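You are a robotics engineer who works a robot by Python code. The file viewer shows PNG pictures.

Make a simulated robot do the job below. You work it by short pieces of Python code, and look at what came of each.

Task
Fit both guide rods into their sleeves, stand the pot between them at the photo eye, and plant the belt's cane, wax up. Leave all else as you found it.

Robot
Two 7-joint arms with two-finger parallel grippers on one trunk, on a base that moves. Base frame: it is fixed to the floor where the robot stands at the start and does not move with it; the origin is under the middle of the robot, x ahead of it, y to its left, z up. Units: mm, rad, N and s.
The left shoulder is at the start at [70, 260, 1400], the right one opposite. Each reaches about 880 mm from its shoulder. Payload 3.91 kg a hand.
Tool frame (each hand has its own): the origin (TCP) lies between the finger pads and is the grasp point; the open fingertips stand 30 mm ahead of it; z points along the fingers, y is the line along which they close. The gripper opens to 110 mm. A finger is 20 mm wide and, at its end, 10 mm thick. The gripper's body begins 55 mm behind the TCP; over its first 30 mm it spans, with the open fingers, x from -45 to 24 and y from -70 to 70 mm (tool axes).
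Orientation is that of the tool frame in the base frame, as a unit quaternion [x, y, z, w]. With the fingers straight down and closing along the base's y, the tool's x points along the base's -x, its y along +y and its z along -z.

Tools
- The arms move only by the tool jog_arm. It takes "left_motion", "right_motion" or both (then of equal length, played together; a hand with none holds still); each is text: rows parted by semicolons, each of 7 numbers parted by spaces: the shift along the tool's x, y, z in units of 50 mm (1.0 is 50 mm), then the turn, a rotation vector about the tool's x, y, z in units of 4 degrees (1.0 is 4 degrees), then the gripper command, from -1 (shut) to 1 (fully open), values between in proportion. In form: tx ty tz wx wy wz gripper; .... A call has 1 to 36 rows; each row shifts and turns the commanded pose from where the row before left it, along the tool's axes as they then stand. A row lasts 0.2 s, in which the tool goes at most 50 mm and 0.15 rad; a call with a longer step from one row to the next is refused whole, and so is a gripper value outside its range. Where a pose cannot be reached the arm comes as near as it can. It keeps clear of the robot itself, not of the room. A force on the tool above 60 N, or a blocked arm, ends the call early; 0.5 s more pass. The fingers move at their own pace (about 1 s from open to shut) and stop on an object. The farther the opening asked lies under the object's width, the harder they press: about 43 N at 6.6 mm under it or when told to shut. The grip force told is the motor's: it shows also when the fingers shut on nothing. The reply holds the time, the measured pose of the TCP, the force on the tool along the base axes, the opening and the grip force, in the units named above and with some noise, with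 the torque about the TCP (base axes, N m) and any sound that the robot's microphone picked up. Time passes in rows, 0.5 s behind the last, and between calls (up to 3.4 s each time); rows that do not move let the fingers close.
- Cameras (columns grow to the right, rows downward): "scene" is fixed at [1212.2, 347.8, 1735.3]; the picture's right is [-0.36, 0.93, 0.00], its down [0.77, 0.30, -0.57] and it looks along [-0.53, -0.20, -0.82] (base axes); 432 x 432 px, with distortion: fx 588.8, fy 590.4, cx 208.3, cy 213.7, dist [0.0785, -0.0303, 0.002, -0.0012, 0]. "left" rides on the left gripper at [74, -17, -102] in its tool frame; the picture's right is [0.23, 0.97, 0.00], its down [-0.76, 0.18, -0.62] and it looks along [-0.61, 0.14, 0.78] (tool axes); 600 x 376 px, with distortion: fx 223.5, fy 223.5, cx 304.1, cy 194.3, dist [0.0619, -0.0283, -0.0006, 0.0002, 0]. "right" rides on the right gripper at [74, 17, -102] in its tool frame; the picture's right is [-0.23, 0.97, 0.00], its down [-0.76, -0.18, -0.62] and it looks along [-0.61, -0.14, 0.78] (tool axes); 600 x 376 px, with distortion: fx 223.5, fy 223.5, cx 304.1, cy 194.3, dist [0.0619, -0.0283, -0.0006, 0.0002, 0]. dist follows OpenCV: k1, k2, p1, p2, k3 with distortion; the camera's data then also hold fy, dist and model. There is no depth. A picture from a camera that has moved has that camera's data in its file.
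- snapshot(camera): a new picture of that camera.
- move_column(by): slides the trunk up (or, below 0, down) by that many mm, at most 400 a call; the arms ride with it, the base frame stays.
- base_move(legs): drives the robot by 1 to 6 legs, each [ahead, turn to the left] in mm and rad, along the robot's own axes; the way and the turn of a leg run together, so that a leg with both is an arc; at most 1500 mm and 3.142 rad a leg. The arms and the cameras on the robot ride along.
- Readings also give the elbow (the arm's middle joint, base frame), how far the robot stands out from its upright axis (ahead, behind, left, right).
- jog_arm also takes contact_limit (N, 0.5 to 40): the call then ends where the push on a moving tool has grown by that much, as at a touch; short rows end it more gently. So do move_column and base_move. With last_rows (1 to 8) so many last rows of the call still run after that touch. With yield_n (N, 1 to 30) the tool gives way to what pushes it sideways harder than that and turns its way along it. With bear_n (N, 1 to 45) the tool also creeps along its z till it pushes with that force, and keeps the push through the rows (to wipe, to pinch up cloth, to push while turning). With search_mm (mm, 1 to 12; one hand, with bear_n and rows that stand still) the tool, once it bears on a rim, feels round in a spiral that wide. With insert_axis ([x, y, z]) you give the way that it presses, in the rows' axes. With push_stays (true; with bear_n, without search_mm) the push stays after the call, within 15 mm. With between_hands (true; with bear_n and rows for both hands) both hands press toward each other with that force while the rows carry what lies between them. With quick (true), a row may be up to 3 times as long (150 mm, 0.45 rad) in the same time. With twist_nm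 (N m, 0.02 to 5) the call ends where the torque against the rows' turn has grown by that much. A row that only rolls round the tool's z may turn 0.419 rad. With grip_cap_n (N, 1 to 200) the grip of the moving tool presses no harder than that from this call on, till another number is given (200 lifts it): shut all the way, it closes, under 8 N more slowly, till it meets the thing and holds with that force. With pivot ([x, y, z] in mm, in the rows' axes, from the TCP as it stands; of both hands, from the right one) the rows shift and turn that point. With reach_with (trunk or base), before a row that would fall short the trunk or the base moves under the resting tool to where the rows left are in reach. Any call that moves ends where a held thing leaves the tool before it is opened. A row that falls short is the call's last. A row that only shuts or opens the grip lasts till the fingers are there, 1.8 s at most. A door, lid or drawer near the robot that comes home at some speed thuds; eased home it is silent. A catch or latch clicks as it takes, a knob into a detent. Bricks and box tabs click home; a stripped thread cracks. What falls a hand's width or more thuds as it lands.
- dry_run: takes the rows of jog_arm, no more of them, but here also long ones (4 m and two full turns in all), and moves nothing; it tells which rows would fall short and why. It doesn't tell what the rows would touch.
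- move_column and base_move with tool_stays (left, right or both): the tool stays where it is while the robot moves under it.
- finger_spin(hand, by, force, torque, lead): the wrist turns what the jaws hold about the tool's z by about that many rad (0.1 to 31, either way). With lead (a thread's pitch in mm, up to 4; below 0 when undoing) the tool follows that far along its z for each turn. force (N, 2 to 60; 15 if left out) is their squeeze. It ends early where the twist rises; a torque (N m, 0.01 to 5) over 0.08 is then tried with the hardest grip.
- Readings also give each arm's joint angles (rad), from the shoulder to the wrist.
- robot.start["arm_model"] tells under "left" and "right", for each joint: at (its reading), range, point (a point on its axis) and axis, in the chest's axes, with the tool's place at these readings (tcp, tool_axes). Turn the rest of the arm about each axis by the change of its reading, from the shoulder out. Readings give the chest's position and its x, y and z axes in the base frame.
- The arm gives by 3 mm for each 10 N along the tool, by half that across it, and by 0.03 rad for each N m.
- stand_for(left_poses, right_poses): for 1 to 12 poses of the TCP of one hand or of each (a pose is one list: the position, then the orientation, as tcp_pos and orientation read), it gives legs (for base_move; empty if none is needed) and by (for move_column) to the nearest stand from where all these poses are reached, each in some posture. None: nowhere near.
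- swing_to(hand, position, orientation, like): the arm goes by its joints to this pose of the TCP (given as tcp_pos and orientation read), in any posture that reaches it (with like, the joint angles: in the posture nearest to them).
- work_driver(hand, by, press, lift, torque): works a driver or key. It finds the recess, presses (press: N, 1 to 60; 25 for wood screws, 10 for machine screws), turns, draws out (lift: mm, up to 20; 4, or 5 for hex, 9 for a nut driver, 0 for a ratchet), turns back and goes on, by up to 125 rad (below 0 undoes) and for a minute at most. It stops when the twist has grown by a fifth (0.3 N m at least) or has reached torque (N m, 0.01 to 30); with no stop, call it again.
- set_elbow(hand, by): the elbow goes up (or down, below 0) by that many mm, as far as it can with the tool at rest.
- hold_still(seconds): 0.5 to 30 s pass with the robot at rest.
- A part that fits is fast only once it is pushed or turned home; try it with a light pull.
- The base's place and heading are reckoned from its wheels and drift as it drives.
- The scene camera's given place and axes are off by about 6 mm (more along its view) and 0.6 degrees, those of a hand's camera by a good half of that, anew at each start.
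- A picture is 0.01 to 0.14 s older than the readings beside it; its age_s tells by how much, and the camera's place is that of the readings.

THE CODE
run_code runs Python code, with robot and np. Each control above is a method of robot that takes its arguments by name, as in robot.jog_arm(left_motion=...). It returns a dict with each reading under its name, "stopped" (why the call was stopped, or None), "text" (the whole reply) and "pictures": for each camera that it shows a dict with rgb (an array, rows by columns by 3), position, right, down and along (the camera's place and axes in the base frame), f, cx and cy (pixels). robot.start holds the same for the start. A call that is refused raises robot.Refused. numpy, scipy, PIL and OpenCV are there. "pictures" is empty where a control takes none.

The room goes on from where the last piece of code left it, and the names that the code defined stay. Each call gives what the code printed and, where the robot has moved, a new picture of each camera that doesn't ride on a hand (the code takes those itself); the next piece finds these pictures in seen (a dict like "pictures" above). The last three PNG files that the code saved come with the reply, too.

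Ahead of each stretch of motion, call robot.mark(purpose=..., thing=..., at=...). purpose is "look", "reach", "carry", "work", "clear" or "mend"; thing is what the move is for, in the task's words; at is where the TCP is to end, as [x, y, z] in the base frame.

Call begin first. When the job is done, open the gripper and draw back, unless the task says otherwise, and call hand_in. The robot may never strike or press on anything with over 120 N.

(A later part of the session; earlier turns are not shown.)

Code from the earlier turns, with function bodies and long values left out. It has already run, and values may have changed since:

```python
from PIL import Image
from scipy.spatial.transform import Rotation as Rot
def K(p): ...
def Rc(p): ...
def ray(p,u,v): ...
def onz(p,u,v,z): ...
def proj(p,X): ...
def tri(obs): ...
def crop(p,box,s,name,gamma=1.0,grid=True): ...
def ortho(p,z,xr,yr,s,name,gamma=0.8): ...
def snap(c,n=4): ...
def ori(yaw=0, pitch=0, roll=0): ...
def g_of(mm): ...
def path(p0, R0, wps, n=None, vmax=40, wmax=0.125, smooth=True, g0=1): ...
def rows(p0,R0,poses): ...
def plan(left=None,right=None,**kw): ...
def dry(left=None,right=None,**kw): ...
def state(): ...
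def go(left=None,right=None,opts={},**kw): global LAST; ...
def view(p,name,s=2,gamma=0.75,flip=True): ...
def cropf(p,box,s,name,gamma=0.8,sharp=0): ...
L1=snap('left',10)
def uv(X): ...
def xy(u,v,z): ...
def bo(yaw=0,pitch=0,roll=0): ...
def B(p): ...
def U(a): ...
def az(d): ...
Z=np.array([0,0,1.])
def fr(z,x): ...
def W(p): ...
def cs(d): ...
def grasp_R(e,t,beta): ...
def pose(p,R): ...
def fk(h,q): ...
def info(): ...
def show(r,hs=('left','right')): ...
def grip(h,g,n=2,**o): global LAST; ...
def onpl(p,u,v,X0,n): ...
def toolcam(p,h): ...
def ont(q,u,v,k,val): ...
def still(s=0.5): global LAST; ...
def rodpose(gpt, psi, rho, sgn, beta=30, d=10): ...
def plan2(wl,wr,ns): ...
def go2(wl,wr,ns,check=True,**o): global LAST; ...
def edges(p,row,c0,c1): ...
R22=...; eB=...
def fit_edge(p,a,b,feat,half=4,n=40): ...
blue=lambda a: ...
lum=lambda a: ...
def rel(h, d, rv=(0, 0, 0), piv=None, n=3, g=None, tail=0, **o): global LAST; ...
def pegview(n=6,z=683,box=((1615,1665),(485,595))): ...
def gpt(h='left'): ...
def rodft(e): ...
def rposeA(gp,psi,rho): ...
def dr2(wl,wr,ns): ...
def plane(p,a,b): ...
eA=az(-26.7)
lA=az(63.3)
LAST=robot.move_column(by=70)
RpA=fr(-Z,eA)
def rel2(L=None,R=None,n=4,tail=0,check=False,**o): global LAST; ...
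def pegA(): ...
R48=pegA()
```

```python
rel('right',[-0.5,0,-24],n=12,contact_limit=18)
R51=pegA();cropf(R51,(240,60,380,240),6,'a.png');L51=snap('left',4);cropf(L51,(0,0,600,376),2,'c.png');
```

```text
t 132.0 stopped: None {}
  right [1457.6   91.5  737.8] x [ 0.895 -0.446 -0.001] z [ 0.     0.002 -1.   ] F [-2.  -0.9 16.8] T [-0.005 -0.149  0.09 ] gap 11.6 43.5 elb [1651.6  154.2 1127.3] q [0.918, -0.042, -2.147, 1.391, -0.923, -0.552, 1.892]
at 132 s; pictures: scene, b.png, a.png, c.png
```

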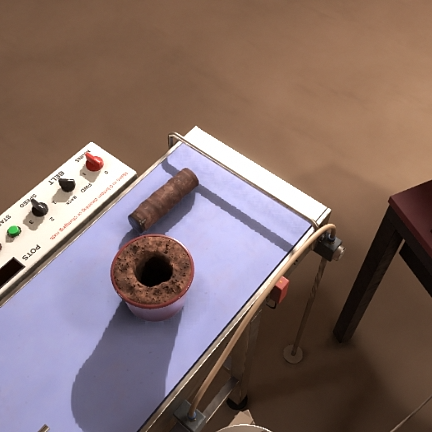

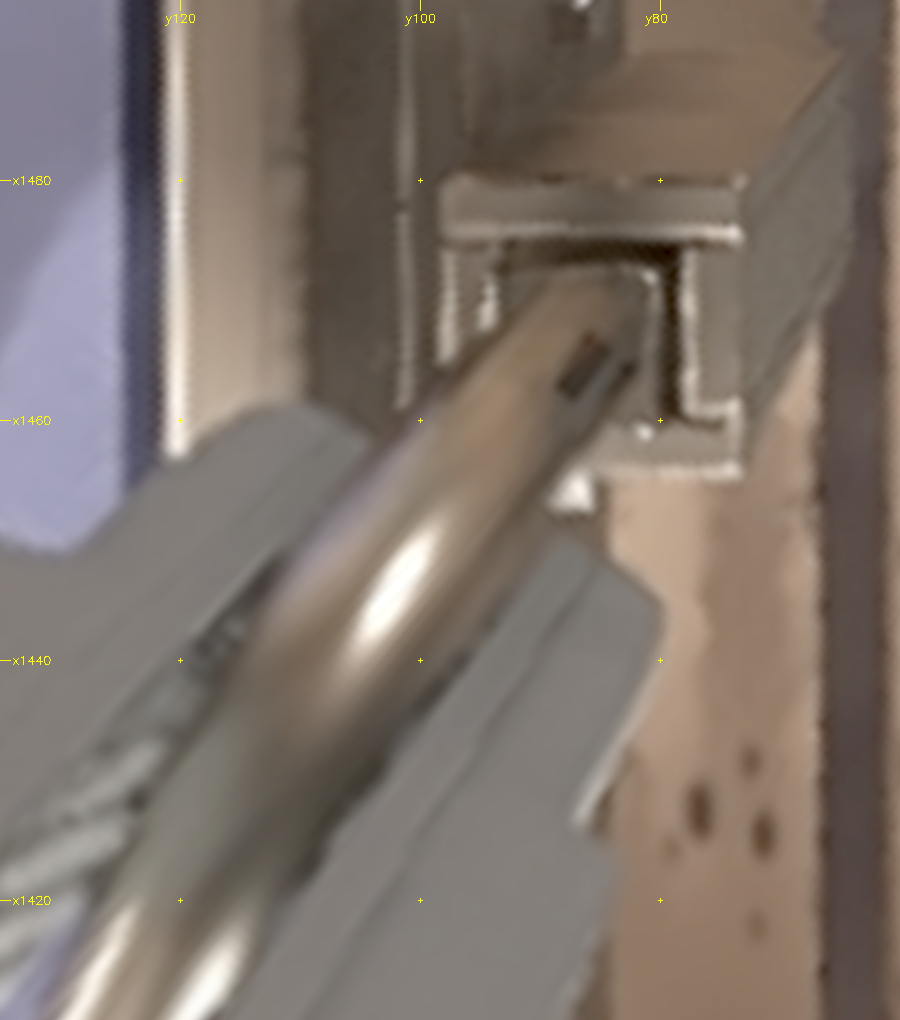

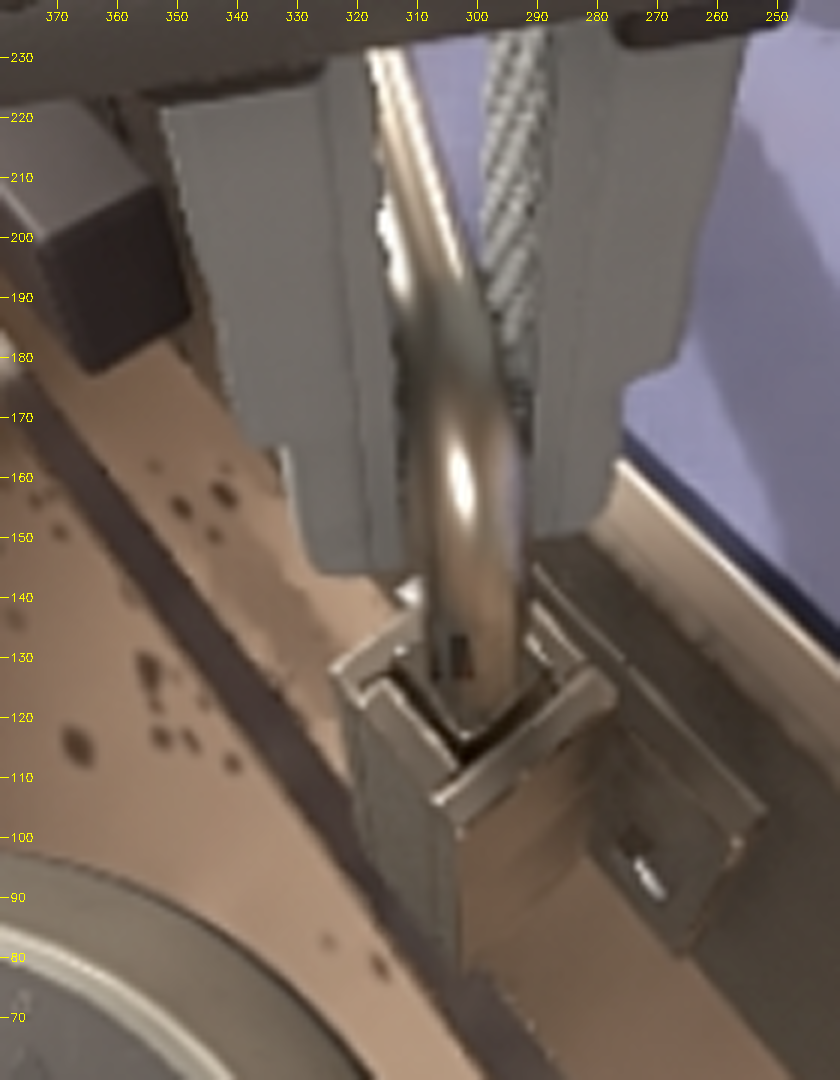

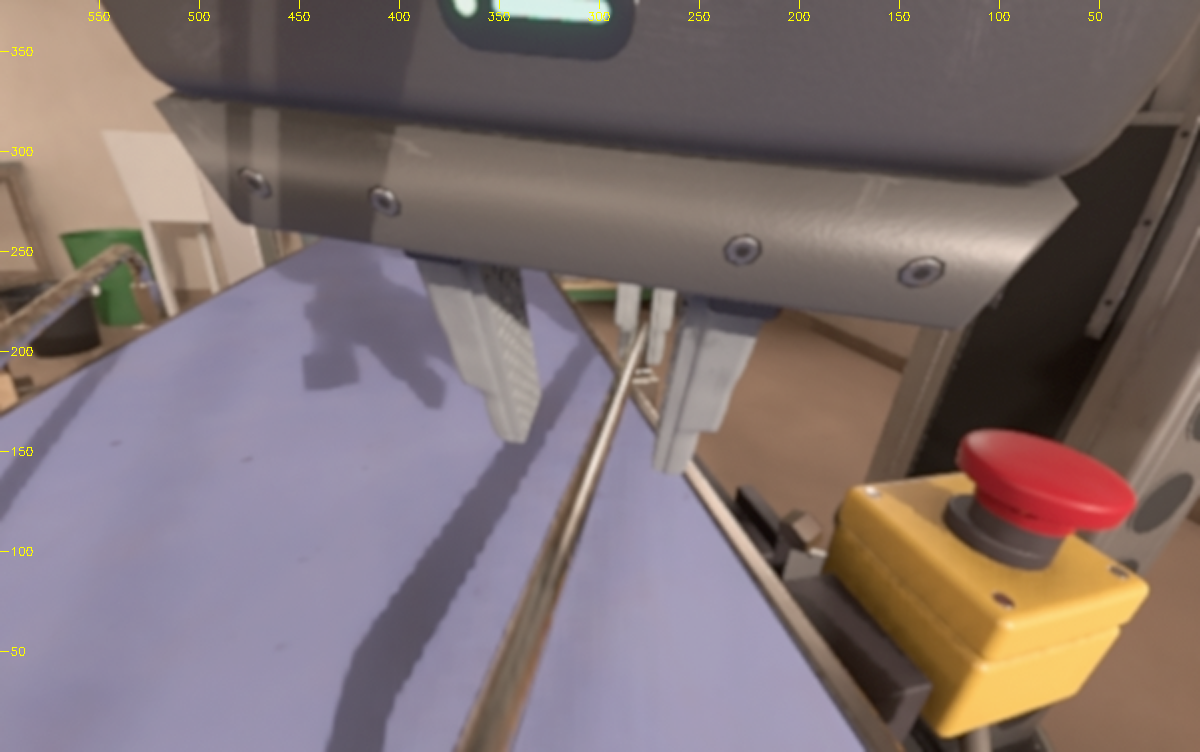

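```python
rel('right',[0,0,-4.5],n=3,tail=1)
R52=snap('right',6)
rel('right',[0,0,10.5],n=4,tail=2)
R53=snap('right',6)
a=[cropf(p,(265,90,335,190),7,'a.png') for p in (R51,R52,R53)];Image.fromarray(np.hstack(a)).save('a.png')
```

```text
t 132.9 stopped: None {}
  right [1457.5   91.6  737.4] x [ 0.895 -0.446 -0.007] z [-0.006  0.004 -1.   ] F [ 0.  -2.1 29.9] T [0.01  0.003 0.08 ] gap 11.7 42.7 elb [1649.6  151.5 1126.9] q [0.916, -0.038, -2.145, 1.391, -0.916, -0.553, 1.883]
t 134.2 stopped: None {'left_mean force': [-0.48, 0.13, 0.06], 'right_mean force': [-4.81, 0.46, -0.29]}
  right [1457.6   91.5  737.4] x [ 0.894 -0.449 -0.007] z [-0.006  0.004 -1.   ] F [-4.8 -0.1  0.6] T [0.122 0.144 0.07 ] gap 11.6 43.2 elb [1652.6  151.7 1124.6] q [0.915, -0.033, -2.142, 1.4, -0.918, -0.562, 1.888]
at 134 s; pictures: scene, a.png
```

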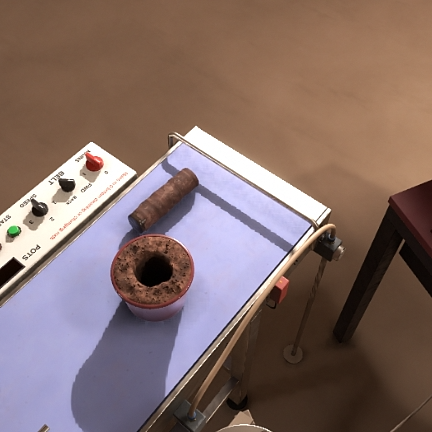

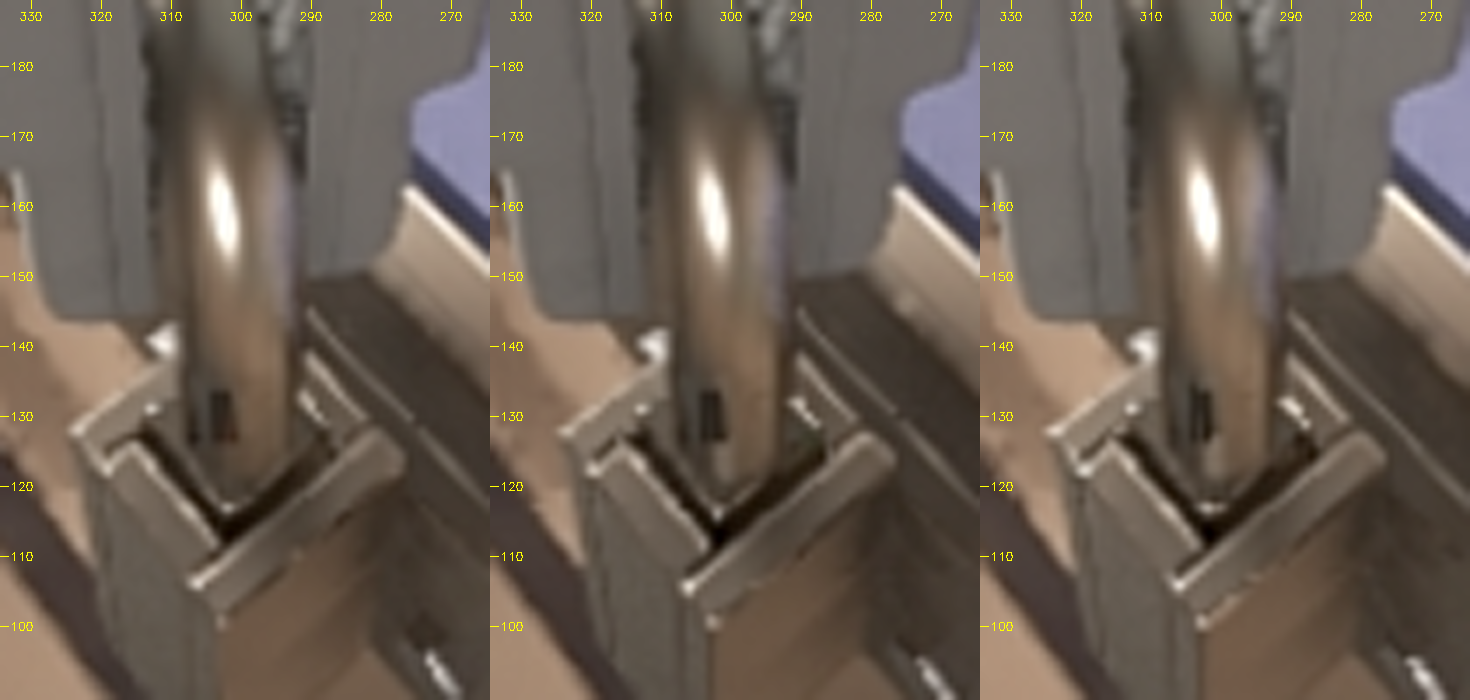

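```python
SF=np.array([1639,506.5,683.]);RpB=fr(-Z,eB);gB=SF-13*eB
up=np.array([0,0,230.])
Lpark=bo(0,30,90);pk=np.array([960,290,860.])
wl=[(W([1240,195,825]),state()['left'][1],g_of(44)),(W(pk),Lpark,g_of(90))]
wr=[(W([1458,92,780]),RpA,g_of(30)),(W([1600,380,830]),RpB,g_of(40))]
dr2(wl+[(W(pk+up),Lpark,g_of(90))]*3,wr+[(W([1600,380,830]+up),RpB,g_of(40)),(W(gB+[0,0,125]+up),RpB,g_of(40)),(W(gB+[0,0,45]+up),RpB,g_of(40))],[2,10,7,4,3])
```

```text
right hand would fall short: row 24, 25, 26, 27 (row 24: joint 3 at its end (1 is at the shoulder); short by 8.0 mm and 0.0 rad; another posture of the arm reaches the la
at 134 s; pictures: scene
```

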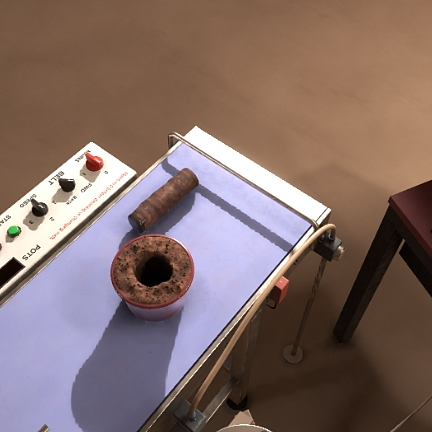

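```python
RpB2=fr(-Z,-eB)
for nm,Rq in (('out',RpB),('tail',RpB2)):
  for dz in (195,210,230,260):
    up=np.array([0,0,dz*1.])
    wr=[(W([1458,92,780]),RpA,g_of(30)),(W([1600,380,810]),Rq,g_of(40))]
    print(nm,dz,end=' ');dr2(None,wr+[(W([1600,380,810]+up),Rq,g_of(40)),(W(gB+[0,0,120]+up),Rq,g_of(40)),(W(gB+[0,0,45]+up),Rq,g_of(40))],[1,17,6,4,4])
```

```text
out 195 right hand would fall short: row 29, 30, 31, 32, 33 (row 29: joint 3 at its end (1 is at the shoulder); short by 14.0 mm and 0.0 rad; the last pose is in reach with the t
out 210 right hand would fall short: row 29, 30, 32, 34 (row 29: joint 3 at its end (1 is at the shoulder); short by 10.0 mm and 0.0 rad; another posture of the arm reaches the l
out 230 right hand would fall short: row 29, 30, 32, 33 (row 29: joint 3 at its end (1 is at the shoulder); short by 8.0 mm and 0.0 rad; another posture of the arm reaches the la
out 260 right hand would fall short: row 29, 31, 33 (row 29: joint 3 at its end (1 is at the shoulder); short by 5.0 mm and 0.0 rad; another posture of the arm reaches the last p
tail 195 right hand would fall short: row 25, 32, 33 (row 25: joint 6 at its end (1 is at the shoulder); short by 20.0 mm and 0.0 rad; the last pose is in reach with the trunk mov
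tail 210 right hand would fall short: row 25, 32, 33, 34 (row 25: joint 6 at its end (1 is at the shoulder); short by 36.0 mm and 0.0 rad; another posture of the arm reaches the l
tail 230 right hand would fall short: row 24, 25, 32, 33, 34 (row 24: joint 6 at its end (1 is at the shoulder); short by 17.0 mm and 0.0 rad; another posture of the arm reaches t
tail 260 right hand would fall short: row 24, 25, 32, 33 (row 24: joint 6 at its end (1 is at the shoulder); short by 41.0 mm and 0.0 rad; another posture of the arm reaches the l
at 134 s; pictures: scene
```

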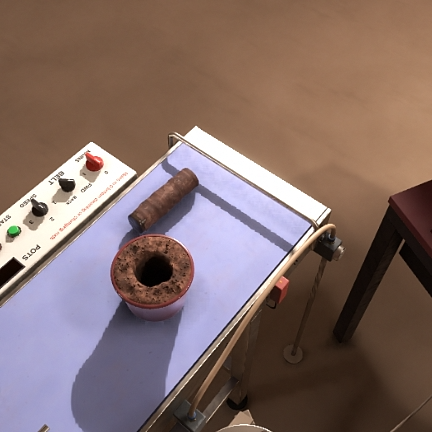

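```python
def emu(w,dth=0,dz=0):
    b=LAST['robot x, y, heading'];c=np.array([b[0],b[1],0]);Q=Rot.from_euler('z',-dth,degrees=True)
    return [(c+Q.apply(p-c)-[0,0,dz],Q*R,g) for p,R,g in w]
for nm,Rq in (('out',RpB),('tail',RpB2)):
  for dth,dz in ((20,-100),(25,-70),(30,-50),(35,0)):
    wr=[(W([1458,92,780]),RpA,g_of(30))]+emu([(W(gB+[0,0,135]),Rq,g_of(40))],dth,dz)+emu([(W(gB+[0,0,45]),Rq,g_of(40))],dth,dz)
    print(nm,dth,dz,uv(wr[1][0]),end=' ');dr2(None,wr,[1,21,6])
```

```text
out 20 -100 [1855.6  392.1  918. ] every row is in reach
out 25 -70 [1905.8  352.6  888. ] every row is in reach
out 30 -50 [1952.3  308.8  868. ] every row is in reach
out 35 0 [1994.8  261.2  818. ] every row is in reach
tail 20 -100 [1855.6  392.1  918. ] right hand would fall short: row 19, 20, 22 (row 19: joint 5, 7 at its end (1 is at the shoulder); short by 12.0 mm and 0.07 rad; another posture of the arm reaches the l
tail 25 -70 [1905.8  352.6  888. ] right hand would fall short: row 21 (row 21: joint 5, 7 at its end (1 is at the shoulder); short by 16.0 mm and 0.087 rad; another posture of the arm reaches the last pos
tail 30 -50 [1952.3  308.8  868. ] every row is in reach
tail 35 0 [1994.8  261.2  818. ] every row is in reach
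at 134 s; pictures: scene
```

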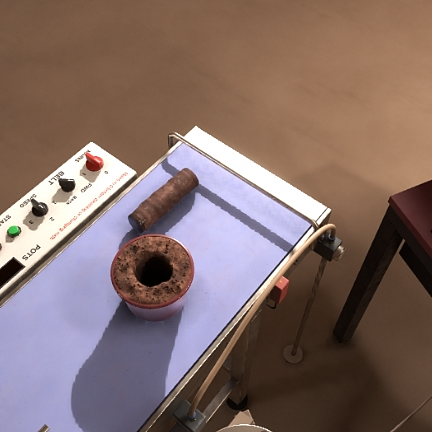

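```python
robot.mark(purpose='clear',thing='short guide rod',at=W([1458,92,785]).round().tolist())
grip('right',g_of(28),1)
Lpark=bo(0,14,90);pk=np.array([990,270,950.])
wl=[(W([1245,192,830]),state()['left'][1],g_of(44)),(W(pk),Lpark,g_of(84))]
wr=[(W([1458,92,790]),RpA,g_of(30)),(W([1580,370,900]),RpB,g_of(40))]
robot.mark(purpose='reach',thing='long guide rod',at=W(gB+[0,0,87]).round().tolist())
if go2(wl,wr,[2.5,10]):
    L54=snap('left',8);R54=snap('right',8)
    cropf(L54,(0,0,600,376),2,'a.png');cropf(R54,(0,0,600,376),2,'b.png');ortho(B(L54),722,(900,1400),(0,600),2,'c.png')
```

```text
t 135.5 stopped: None {'left_mean force': [-0.23, 0.04, 0.1], 'right_mean force': [-0.09, -0.55, -0.13]}
  right [1458.    91.3  737.5] x [ 0.894 -0.449 -0.007] z [-0.006  0.004 -1.   ] F [-0.1  0.7  0.8] T [ 0.009 -0.029 -0.02 ] gap 27.7 0.0 elb [1656.8  149.8 1126.1] q [0.915, -0.035, -2.14, 1.4, -0.92, -0.562, 1.887]
t 139.0 stopped: None {}
  left [988.8 270.1 946.8] x [-1.     0.004 -0.004] z [ 0.005  0.238 -0.971] F [ 0.1 -0.2  0.6] T [-0.019  0.025 -0.01 ] gap 82.3 0.1 elb [ 844.8   25.  1254.2] q [0.826, 1.115, -1.126, 1.784, -1.166, -0.468, 0.485]
  right [1582.4  370.7  898.4] x [0.952 0.305 0.002] z [ 0.004 -0.007 -1.   ] F [-0.5 -0.4 -0.4] T [-0.    -0.032 -0.06 ] gap 39.8 0.1 elb [1720.6  235.4 1301.7] q [1.431, 0.124, -2.194, 1.14, -0.934, 0.126, 0.777]
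at 139 s; pictures: scene, a.png, b.png, c.png
```

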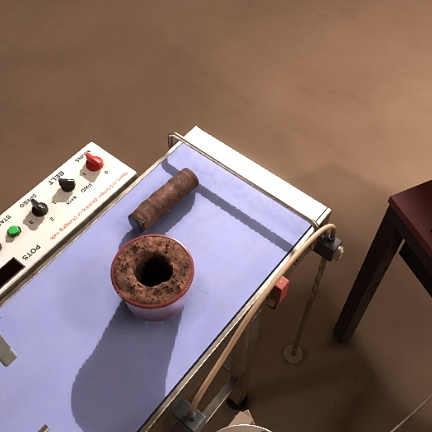

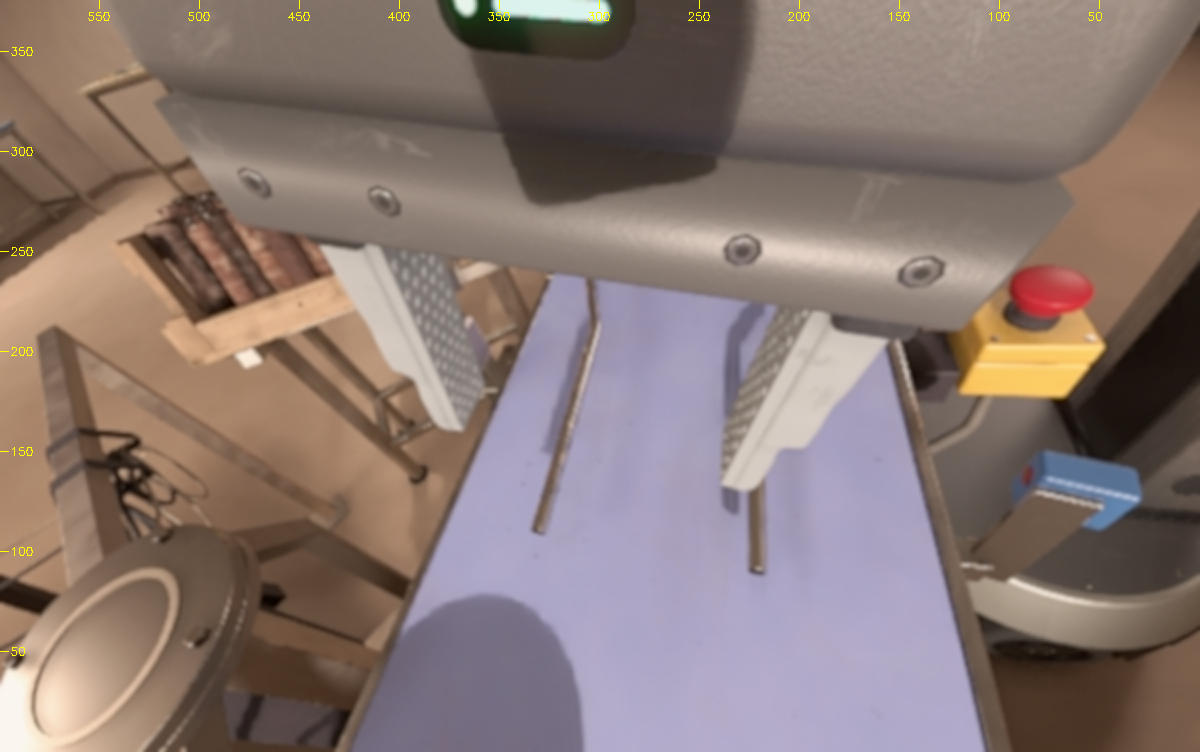

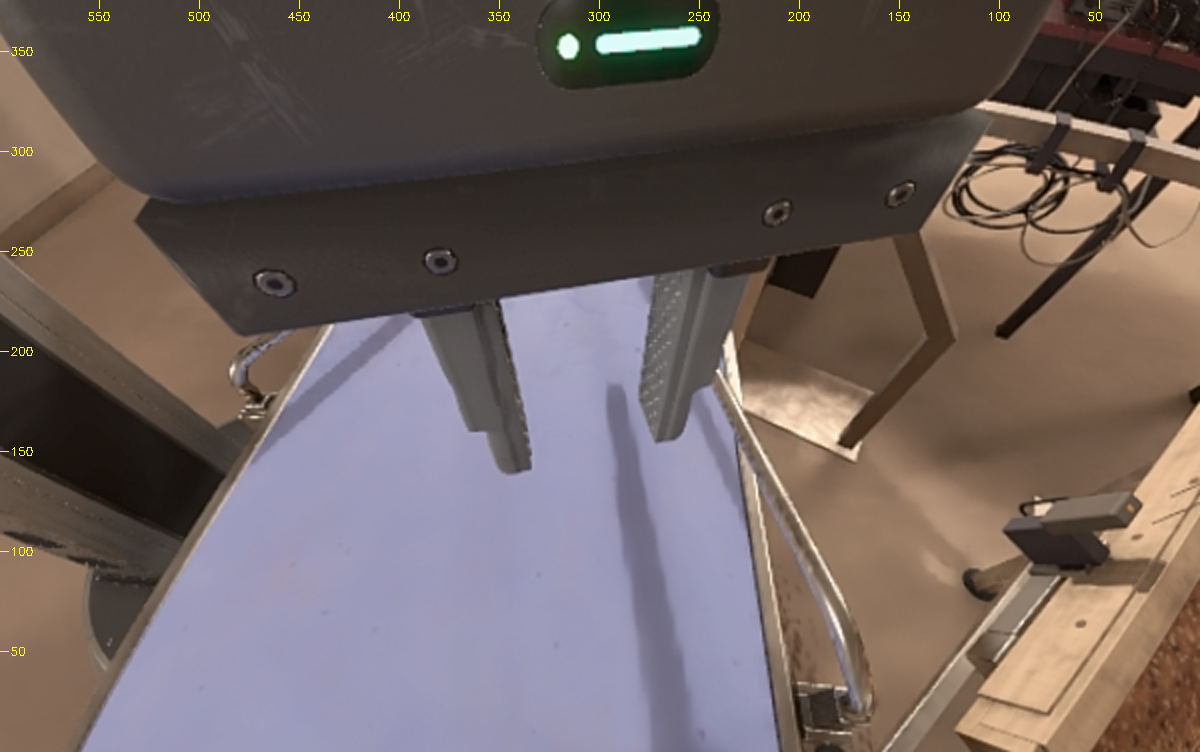

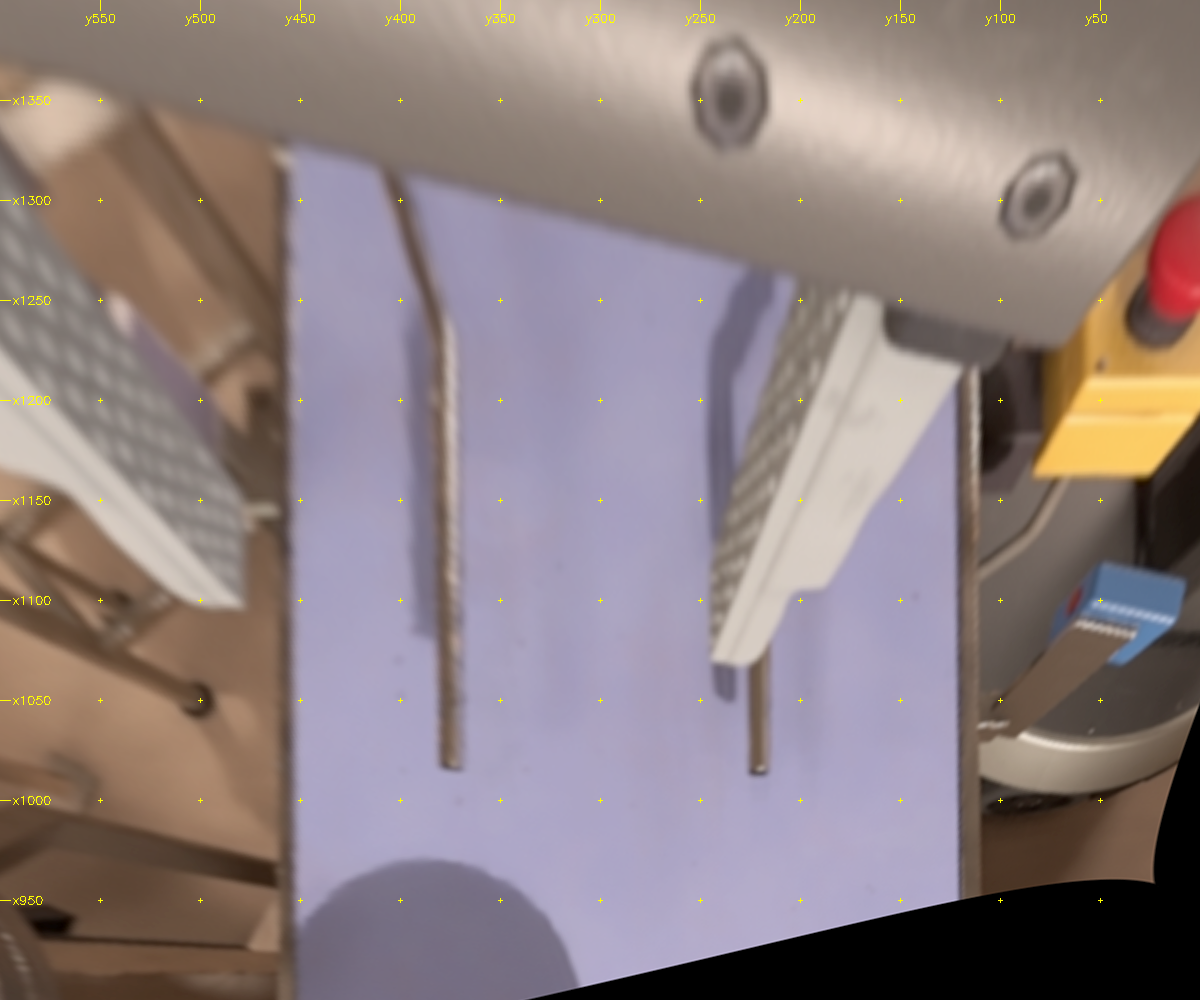

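```python
LAST=robot.base_move(legs=[[0,0.39]],tool_stays='both');show(LAST);info()
R55=snap('right',6);L55=snap('left',6)
for dz in (-80,-100):
    dr2(None,emu([(W(gB+[0,0,135]),RpB,g_of(40))],0,dz)+emu([(W(gB+[0,0,45]),RpB,g_of(40))],0,dz),[5,6])
```

```text
t 143.2 stopped: None {}
  left [989.1 268.5 946.2] x [-1.    -0.003 -0.004] z [ 0.003  0.234 -0.972] F [-0.  -0.5 -1. ] T [-0.003 -0.022  0.02 ] gap 82.3 0.1 elb [ 894.9  -10.3 1221. ] q [1.087, 0.527, -1.248, 1.337, -1.281, -0.483, 0.248]
  right [1580.7  371.4  898.7] x [0.952 0.305 0.004] z [ 0.004  0.001 -1.   ] F [ 0.3 -0.6 -0.7] T [ 0.006  0.013 -0.02 ] gap 39.8 0.2 elb [1746.6  322.9 1320.1] q [1.464, 0.71, -2.218, 1.641, -0.866, -0.127, 0.977]
base [1430.2 -205.3    0. ] 111.9 chest z 1369.9
left [989.1 268.5 946.2] x [-1.    -0.003 -0.004] z [ 0.003  0.234 -0.972] F [-0.  -0.5 -1. ] T [-0.003 -0.022  0.02 ] gap 82.3 0.1
right [1580.7  371.4  898.7] x [0.952 0.305 0.004] z [ 0.004  0.001 -1.   ] F [ 0.3 -0.6 -0.7] T [ 0.006  0.013 -0.02 ] gap 39.8 0.2
every row is in reach
every row is in reach
at 143 s; pictures: scene
```

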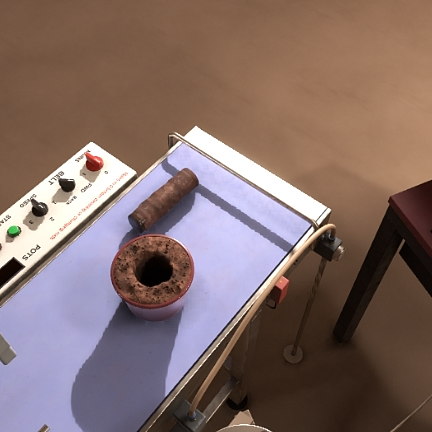

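```python
c1=tri([(B(R22),535,121),(B(R54),109,28)]);print('crate corner',c1)
print('post foot',onpl(R22,527,152,[0,0,c1[0][2]],Z))
go(right=[(W(gB+[0,0,217]),RpB,g_of(40))],vmax=35)
R56=snap('right',6);cropf(R56,(0,0,600,376),2,'a.png');ortho(B(R56),683,(1570,1680),(460,560),7,'b.png');print(B(R56)['position'])
```

```text
crate corner (array([1638.1,  581.6,  693.2]), [12.3, 12.3])
post foot [1671.7  596.3  693.2]
t 144.8 stopped: None {}
  right [1625.7  502.8  900.6] x [0.952 0.307 0.004] z [ 0.005 -0.003 -1.   ] F [ 0.9 -0.4 -0.7] T [0.    0.032 0.   ] gap 39.8 0.0 elb [1710.1  327.9 1301.9] q [1.412, 0.613, -2.192, 1.0, -0.888, 0.243, 0.581]
[1700.19456663  509.84542324 1003.5       ]
at 145 s; pictures: scene, a.png, b.png
```

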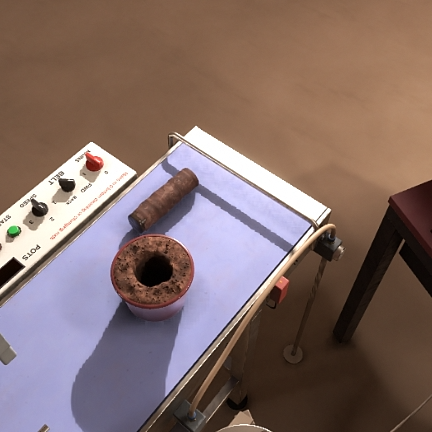

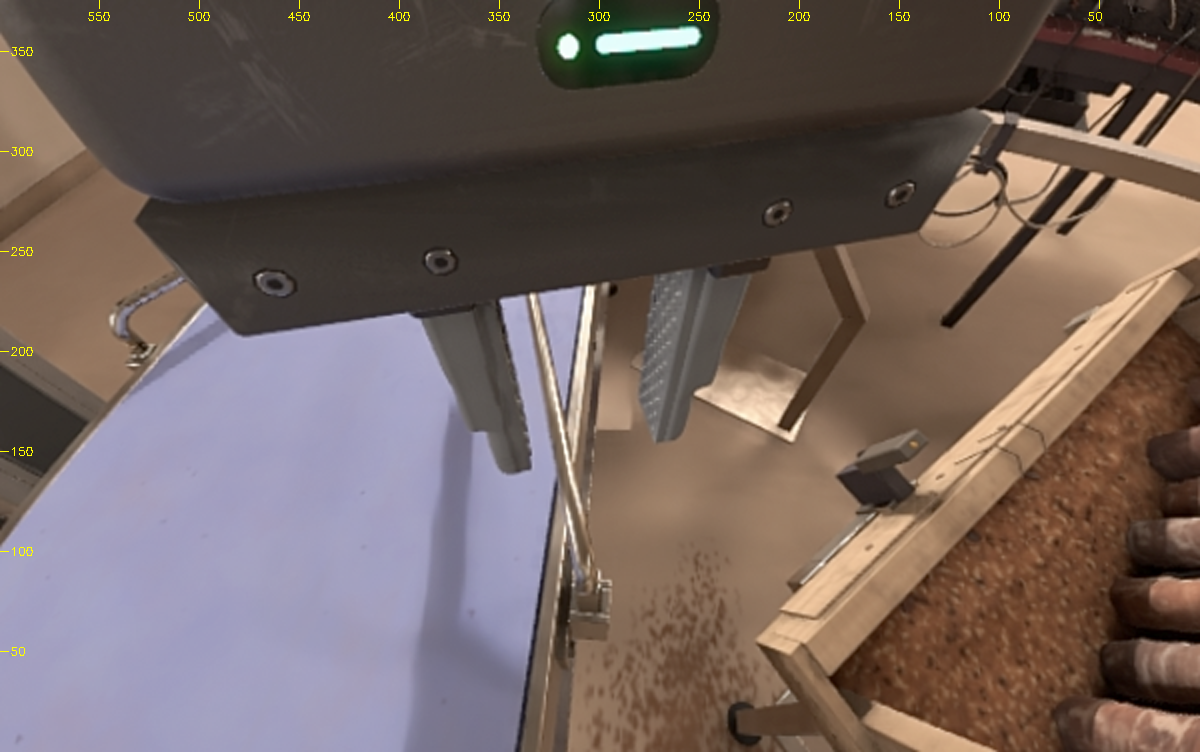

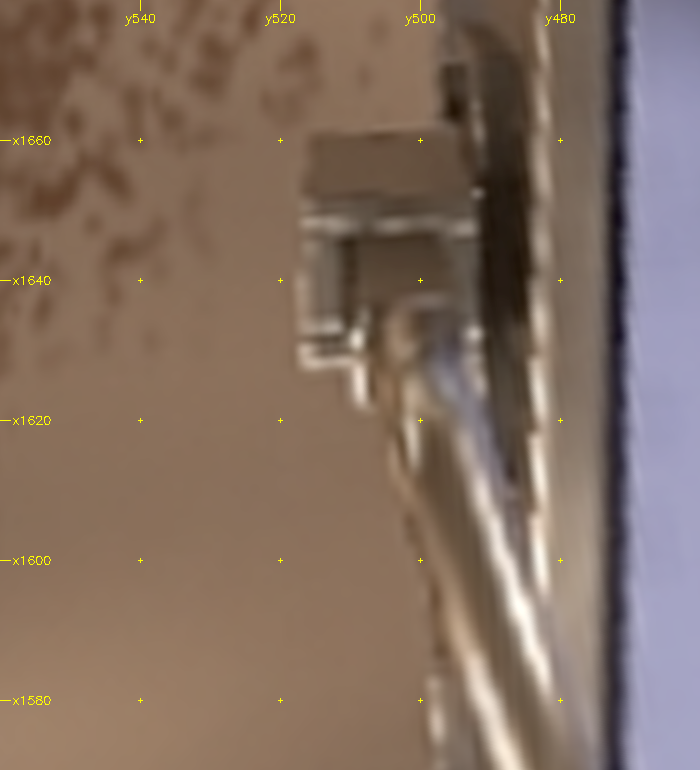

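```python
LAST=robot.move_column(by=-90);show(LAST)
go(right=[(W([1628.3,500.3,770]),RpB,g_of(28))],vmax=14)
R57=snap('right',8);cropf(R57,(240,60,380,240),6,'a.png');ortho(B(R57),683,(1590,1670),(470,540),10,'b.png');print(B(R57)['position'])
```

```text
t 146.5 stopped: None {}
  left [988.4 270.2 857.9] x [-1.    -0.003 -0.004] z [ 0.003  0.234 -0.972] F [ 0.8  1.3 -0.2] T [0.016 0.047 0.   ] gap 82.3 0.1 elb [ 896.3   -8.1 1132.8] q [1.091, 0.527, -1.251, 1.339, -1.281, -0.48, 0.25]
  right [1627.2  502.5  811.5] x [0.952 0.307 0.006] z [ 0.006 -0.    -1.   ] F [-0.5 -0.1 -0.2] T [ 0.016 -0.016 -0.02 ] gap 39.8 0.1 elb [1711.1  326.5 1209.3] q [1.41, 0.618, -2.178, 1.004, -0.897, 0.232, 0.576]
t 147.7 stopped: None {}
  right [1626.6  500.5  769.2] x [ 0.954  0.3   -0.008] z [-0.007 -0.004 -1.   ] F [ 0.6 -1.  -0.2] T [-0.054  0.004  0.   ] gap 27.8 0.0 elb [1698.8  318.9 1178. ] q [1.307, 0.569, -2.175, 0.869, -0.831, 0.269, 0.55]
[1702.80467566  508.27146935  871.8       ]
at 148 s; pictures: scene, a.png, b.png
```

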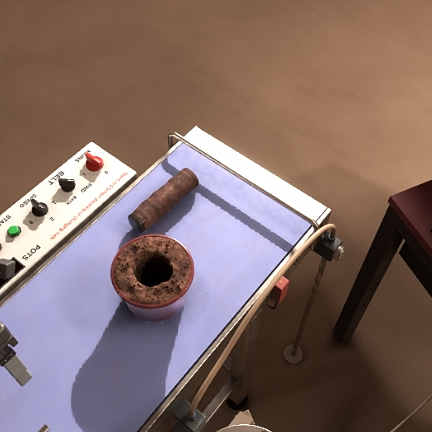

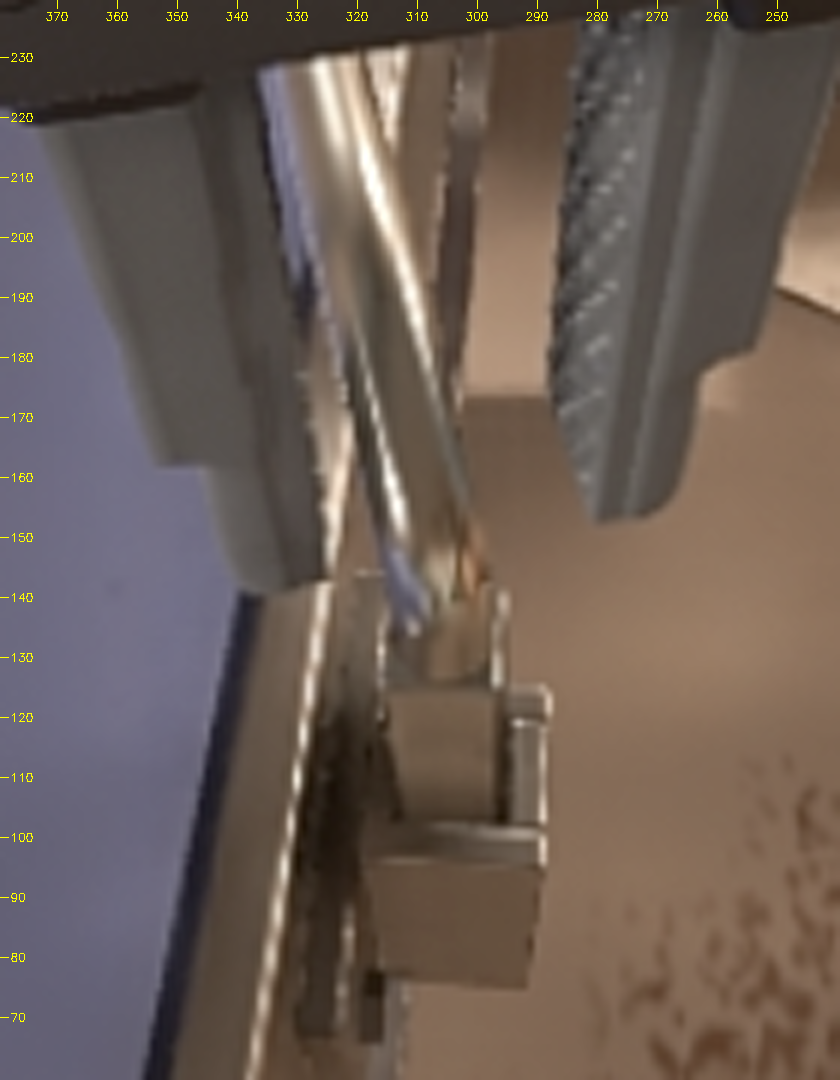

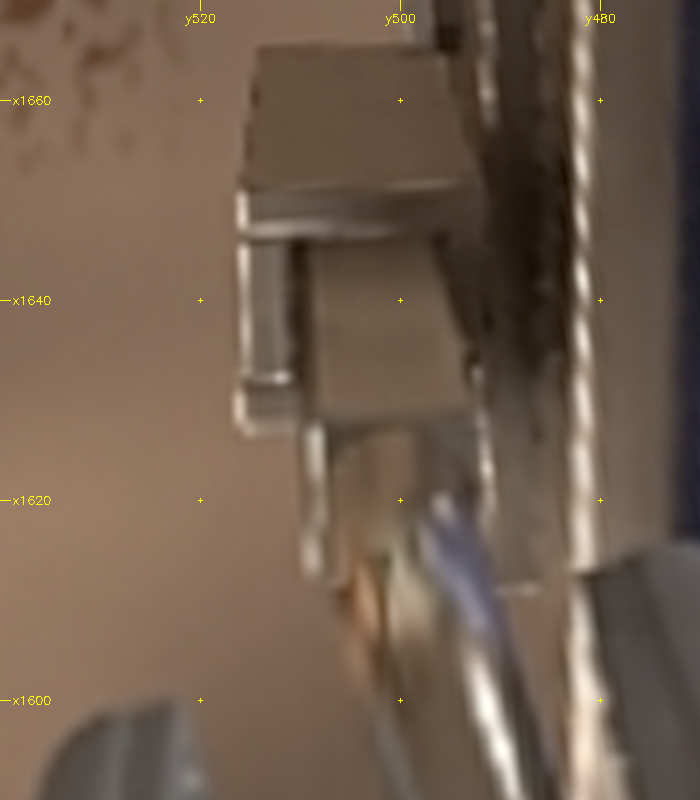

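```python
robot.mark(purpose='work',thing='long guide rod into the far sleeve',at=W([1627,499,738]).round().tolist())
rel('right',[0.6,-1.9,5.5],n=2,g=g_of(22))
grip('right',-1)
if 8<LAST['right_finger_gap']<14:
    R58=snap('right',4)
    rel('right',[0.5,0,-30],n=10,contact_limit=30)
    R59=snap('right',6)
    a=[cropf(p,(260,60,360,240),6,'a.png') for p in (R58,R59)];Image.fromarray(np.hstack(a)).save('a.png')
```

```text
t 148.5 stopped: None {}
  right [1627.7  498.2  774.7] x [ 0.955  0.298 -0.004] z [-0.004 -0.001 -1.   ] F [ 0.  -0.1 -0.1] T [ 0.013  0.025 -0.01 ] gap 21.8 0.1 elb [1704.2  320.  1183.6] q [1.321, 0.588, -2.166, 0.911, -0.841, 0.248, 0.559]
t 149.5 stopped: None {'left_mean force': [-0.09, 0.07, 0.06], 'right_mean force': [0.23, -1.38, 0.26]}
  right [1628.1  497.9  774.5] x [ 0.952  0.305 -0.008] z [-0.008 -0.002 -1.   ] F [ 2.  -2.5 -0.8] T [0.051 0.006 0.28 ] gap 11.4 43.4 elb [1707.5  319.  1182.1] q [1.323, 0.59, -2.168, 0.915, -0.838, 0.246, 0.552]
t 152.0 stopped: None {}
  right [1629.9  500.2  747.8] x [ 0.953  0.304 -0.012] z [-0.013  0.    -1.   ] F [ 2.7 -0.4  5.9] T [-0.007  0.218  0.3  ] gap 11.4 43.4 elb [1689.9  314.  1156.8] q [1.251, 0.538, -2.176, 0.78, -0.794, 0.302, 0.52]
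at 152 s; pictures: scene, a.png
```

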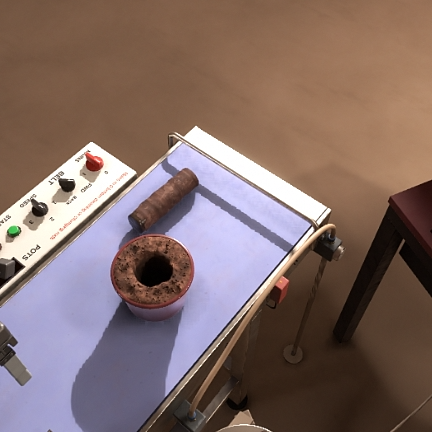

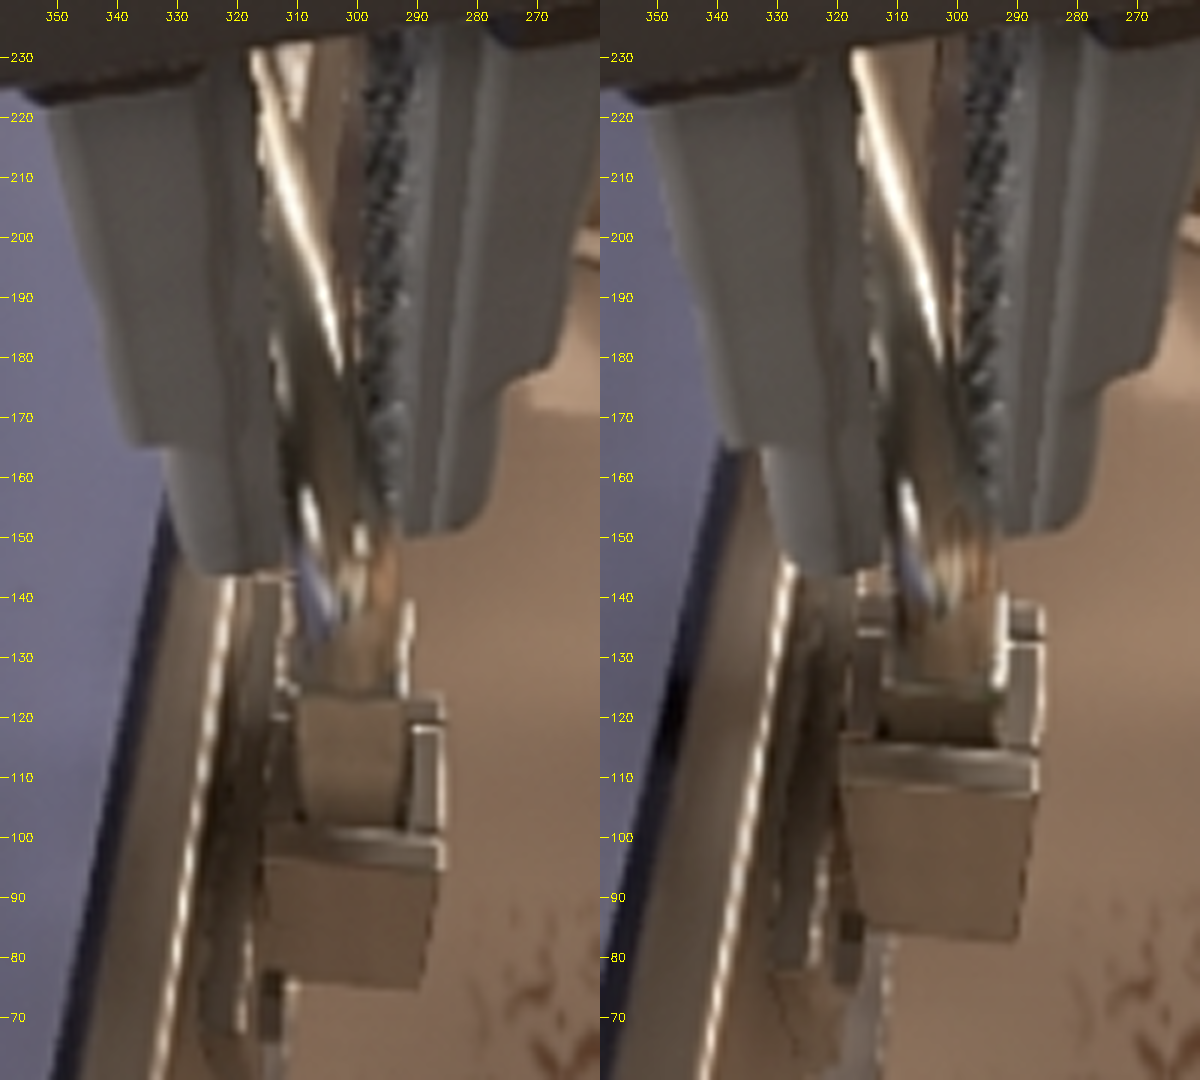

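```python
rel('right',[0.5,0,-17],n=8,contact_limit=28)
R60=snap('right',6);cropf(R60,(260,70,360,200),8,'a.png');ortho(B(R60),683,(1600,1670),(470,540),12,'b.png');print(B(R60)['position'])
```

```text
t 153.9 stopped: None {}
  right [1630.   499.3  740.8] x [ 0.953  0.304 -0.01 ] z [-0.011  0.003 -1.   ] F [ 2.9 -5.1 25.8] T [-0.122  0.181  0.24 ] gap 11.4 43.4 elb [1681.3  314.2 1146.5] q [1.222, 0.508, -2.185, 0.709, -0.78, 0.335, 0.508]
[1706.00761963  505.83812804  842.4       ]
at 154 s; pictures: scene, a.png, b.png
```

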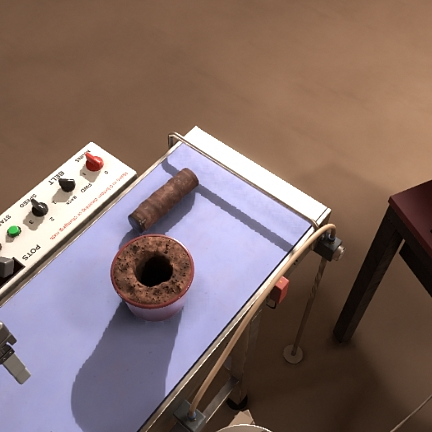

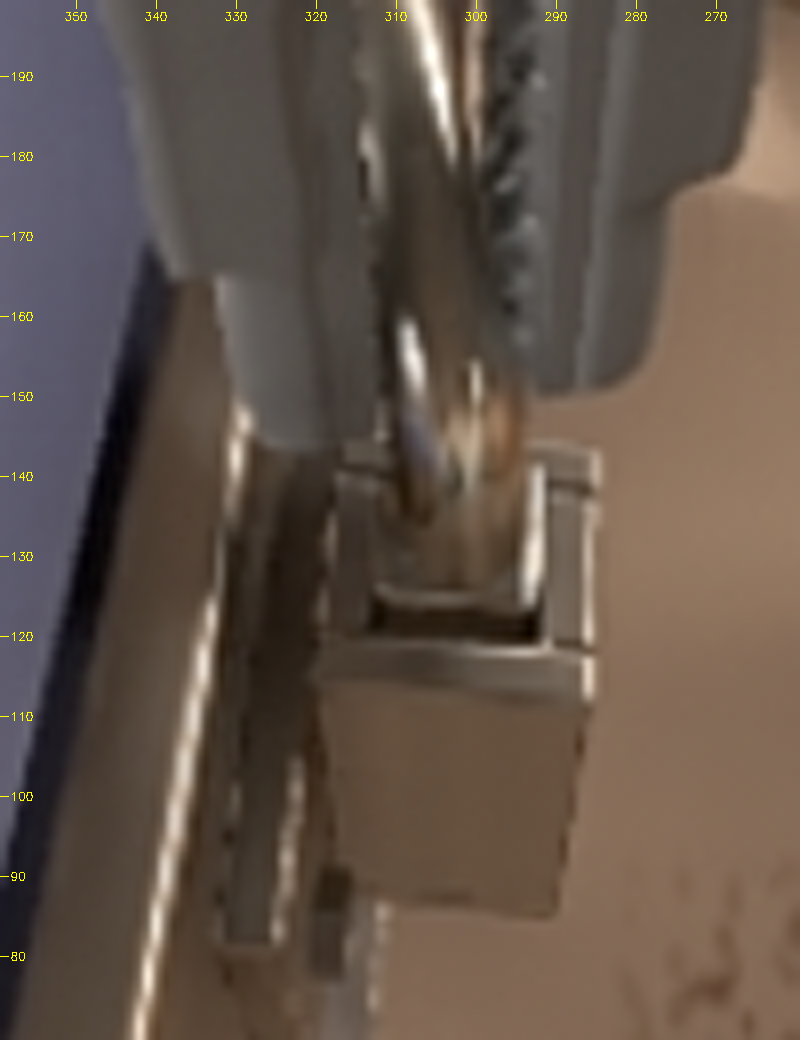

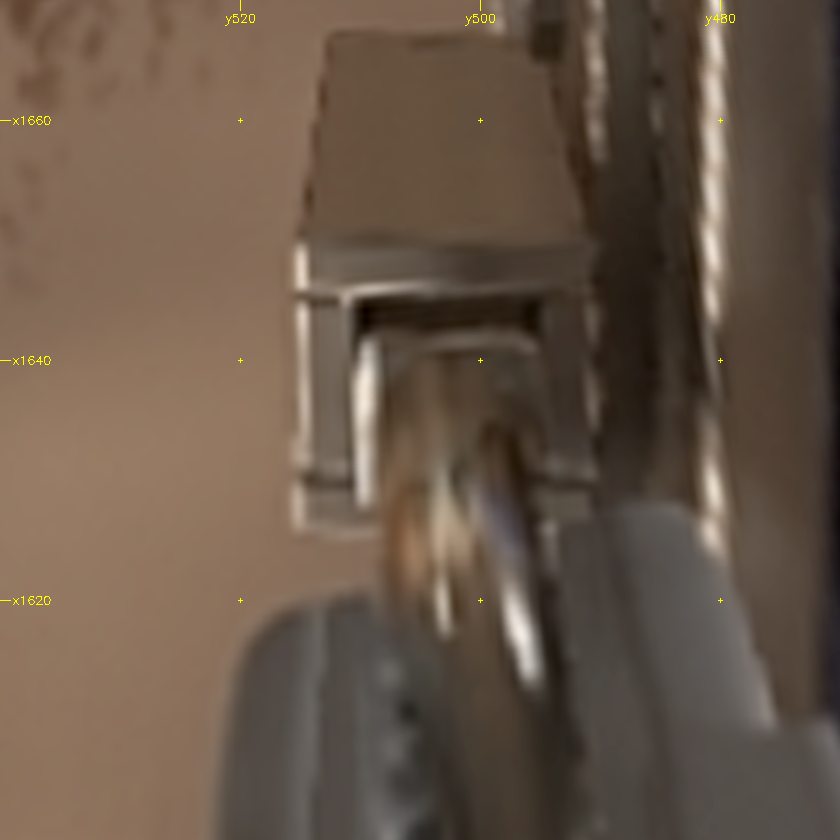

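```python
robot.mark(purpose='clear',thing='long guide rod',at=W([1480,330,850]).round().tolist())
rel('right',[0,0,8],n=2,g=g_of(28))
go2(None,[(W([1626,497,790]),RpB,g_of(30)),(W([1480,330,850]),fr(-Z,az(0)),g_of(30))],[2,6])
R61=snap('right',6);L61=snap('left',6);S61=snap('scene',8);ST61=state()
cropf(L1,(190,0,300,120),9,'a.png',0.8,0.8);crop(S61,(100,220,205,330),10,'b.png');crop(S61,(115,155,210,240),11,'c.png');
```

```text
t 154.8 stopped: None {}
  right [1629.9  497.5  736.4] x [ 0.955  0.298 -0.002] z [-0.002 -0.001 -1.   ] F [-0.1 -0.3  0.2] T [ 0.057 -0.013  0.01 ] gap 28.6 0.0 elb [1679.3  309.6 1149. ] q [1.222, 0.513, -2.178, 0.733, -0.789, 0.309, 0.52]
t 157.3 stopped: None {}
  right [1479.6  331.4  850.3] x [ 1.    -0.001 -0.003] z [-0.003  0.004 -1.   ] F [0.7 0.2 0.5] T [ 0.031 -0.032  0.02 ] gap 28.6 0.1 elb [1690.2  331.6 1220.6] q [1.419, 0.567, -1.958, 1.749, -1.127, -0.213, 1.538]
at 157 s; pictures: scene, a.png, b.png, c.png
```

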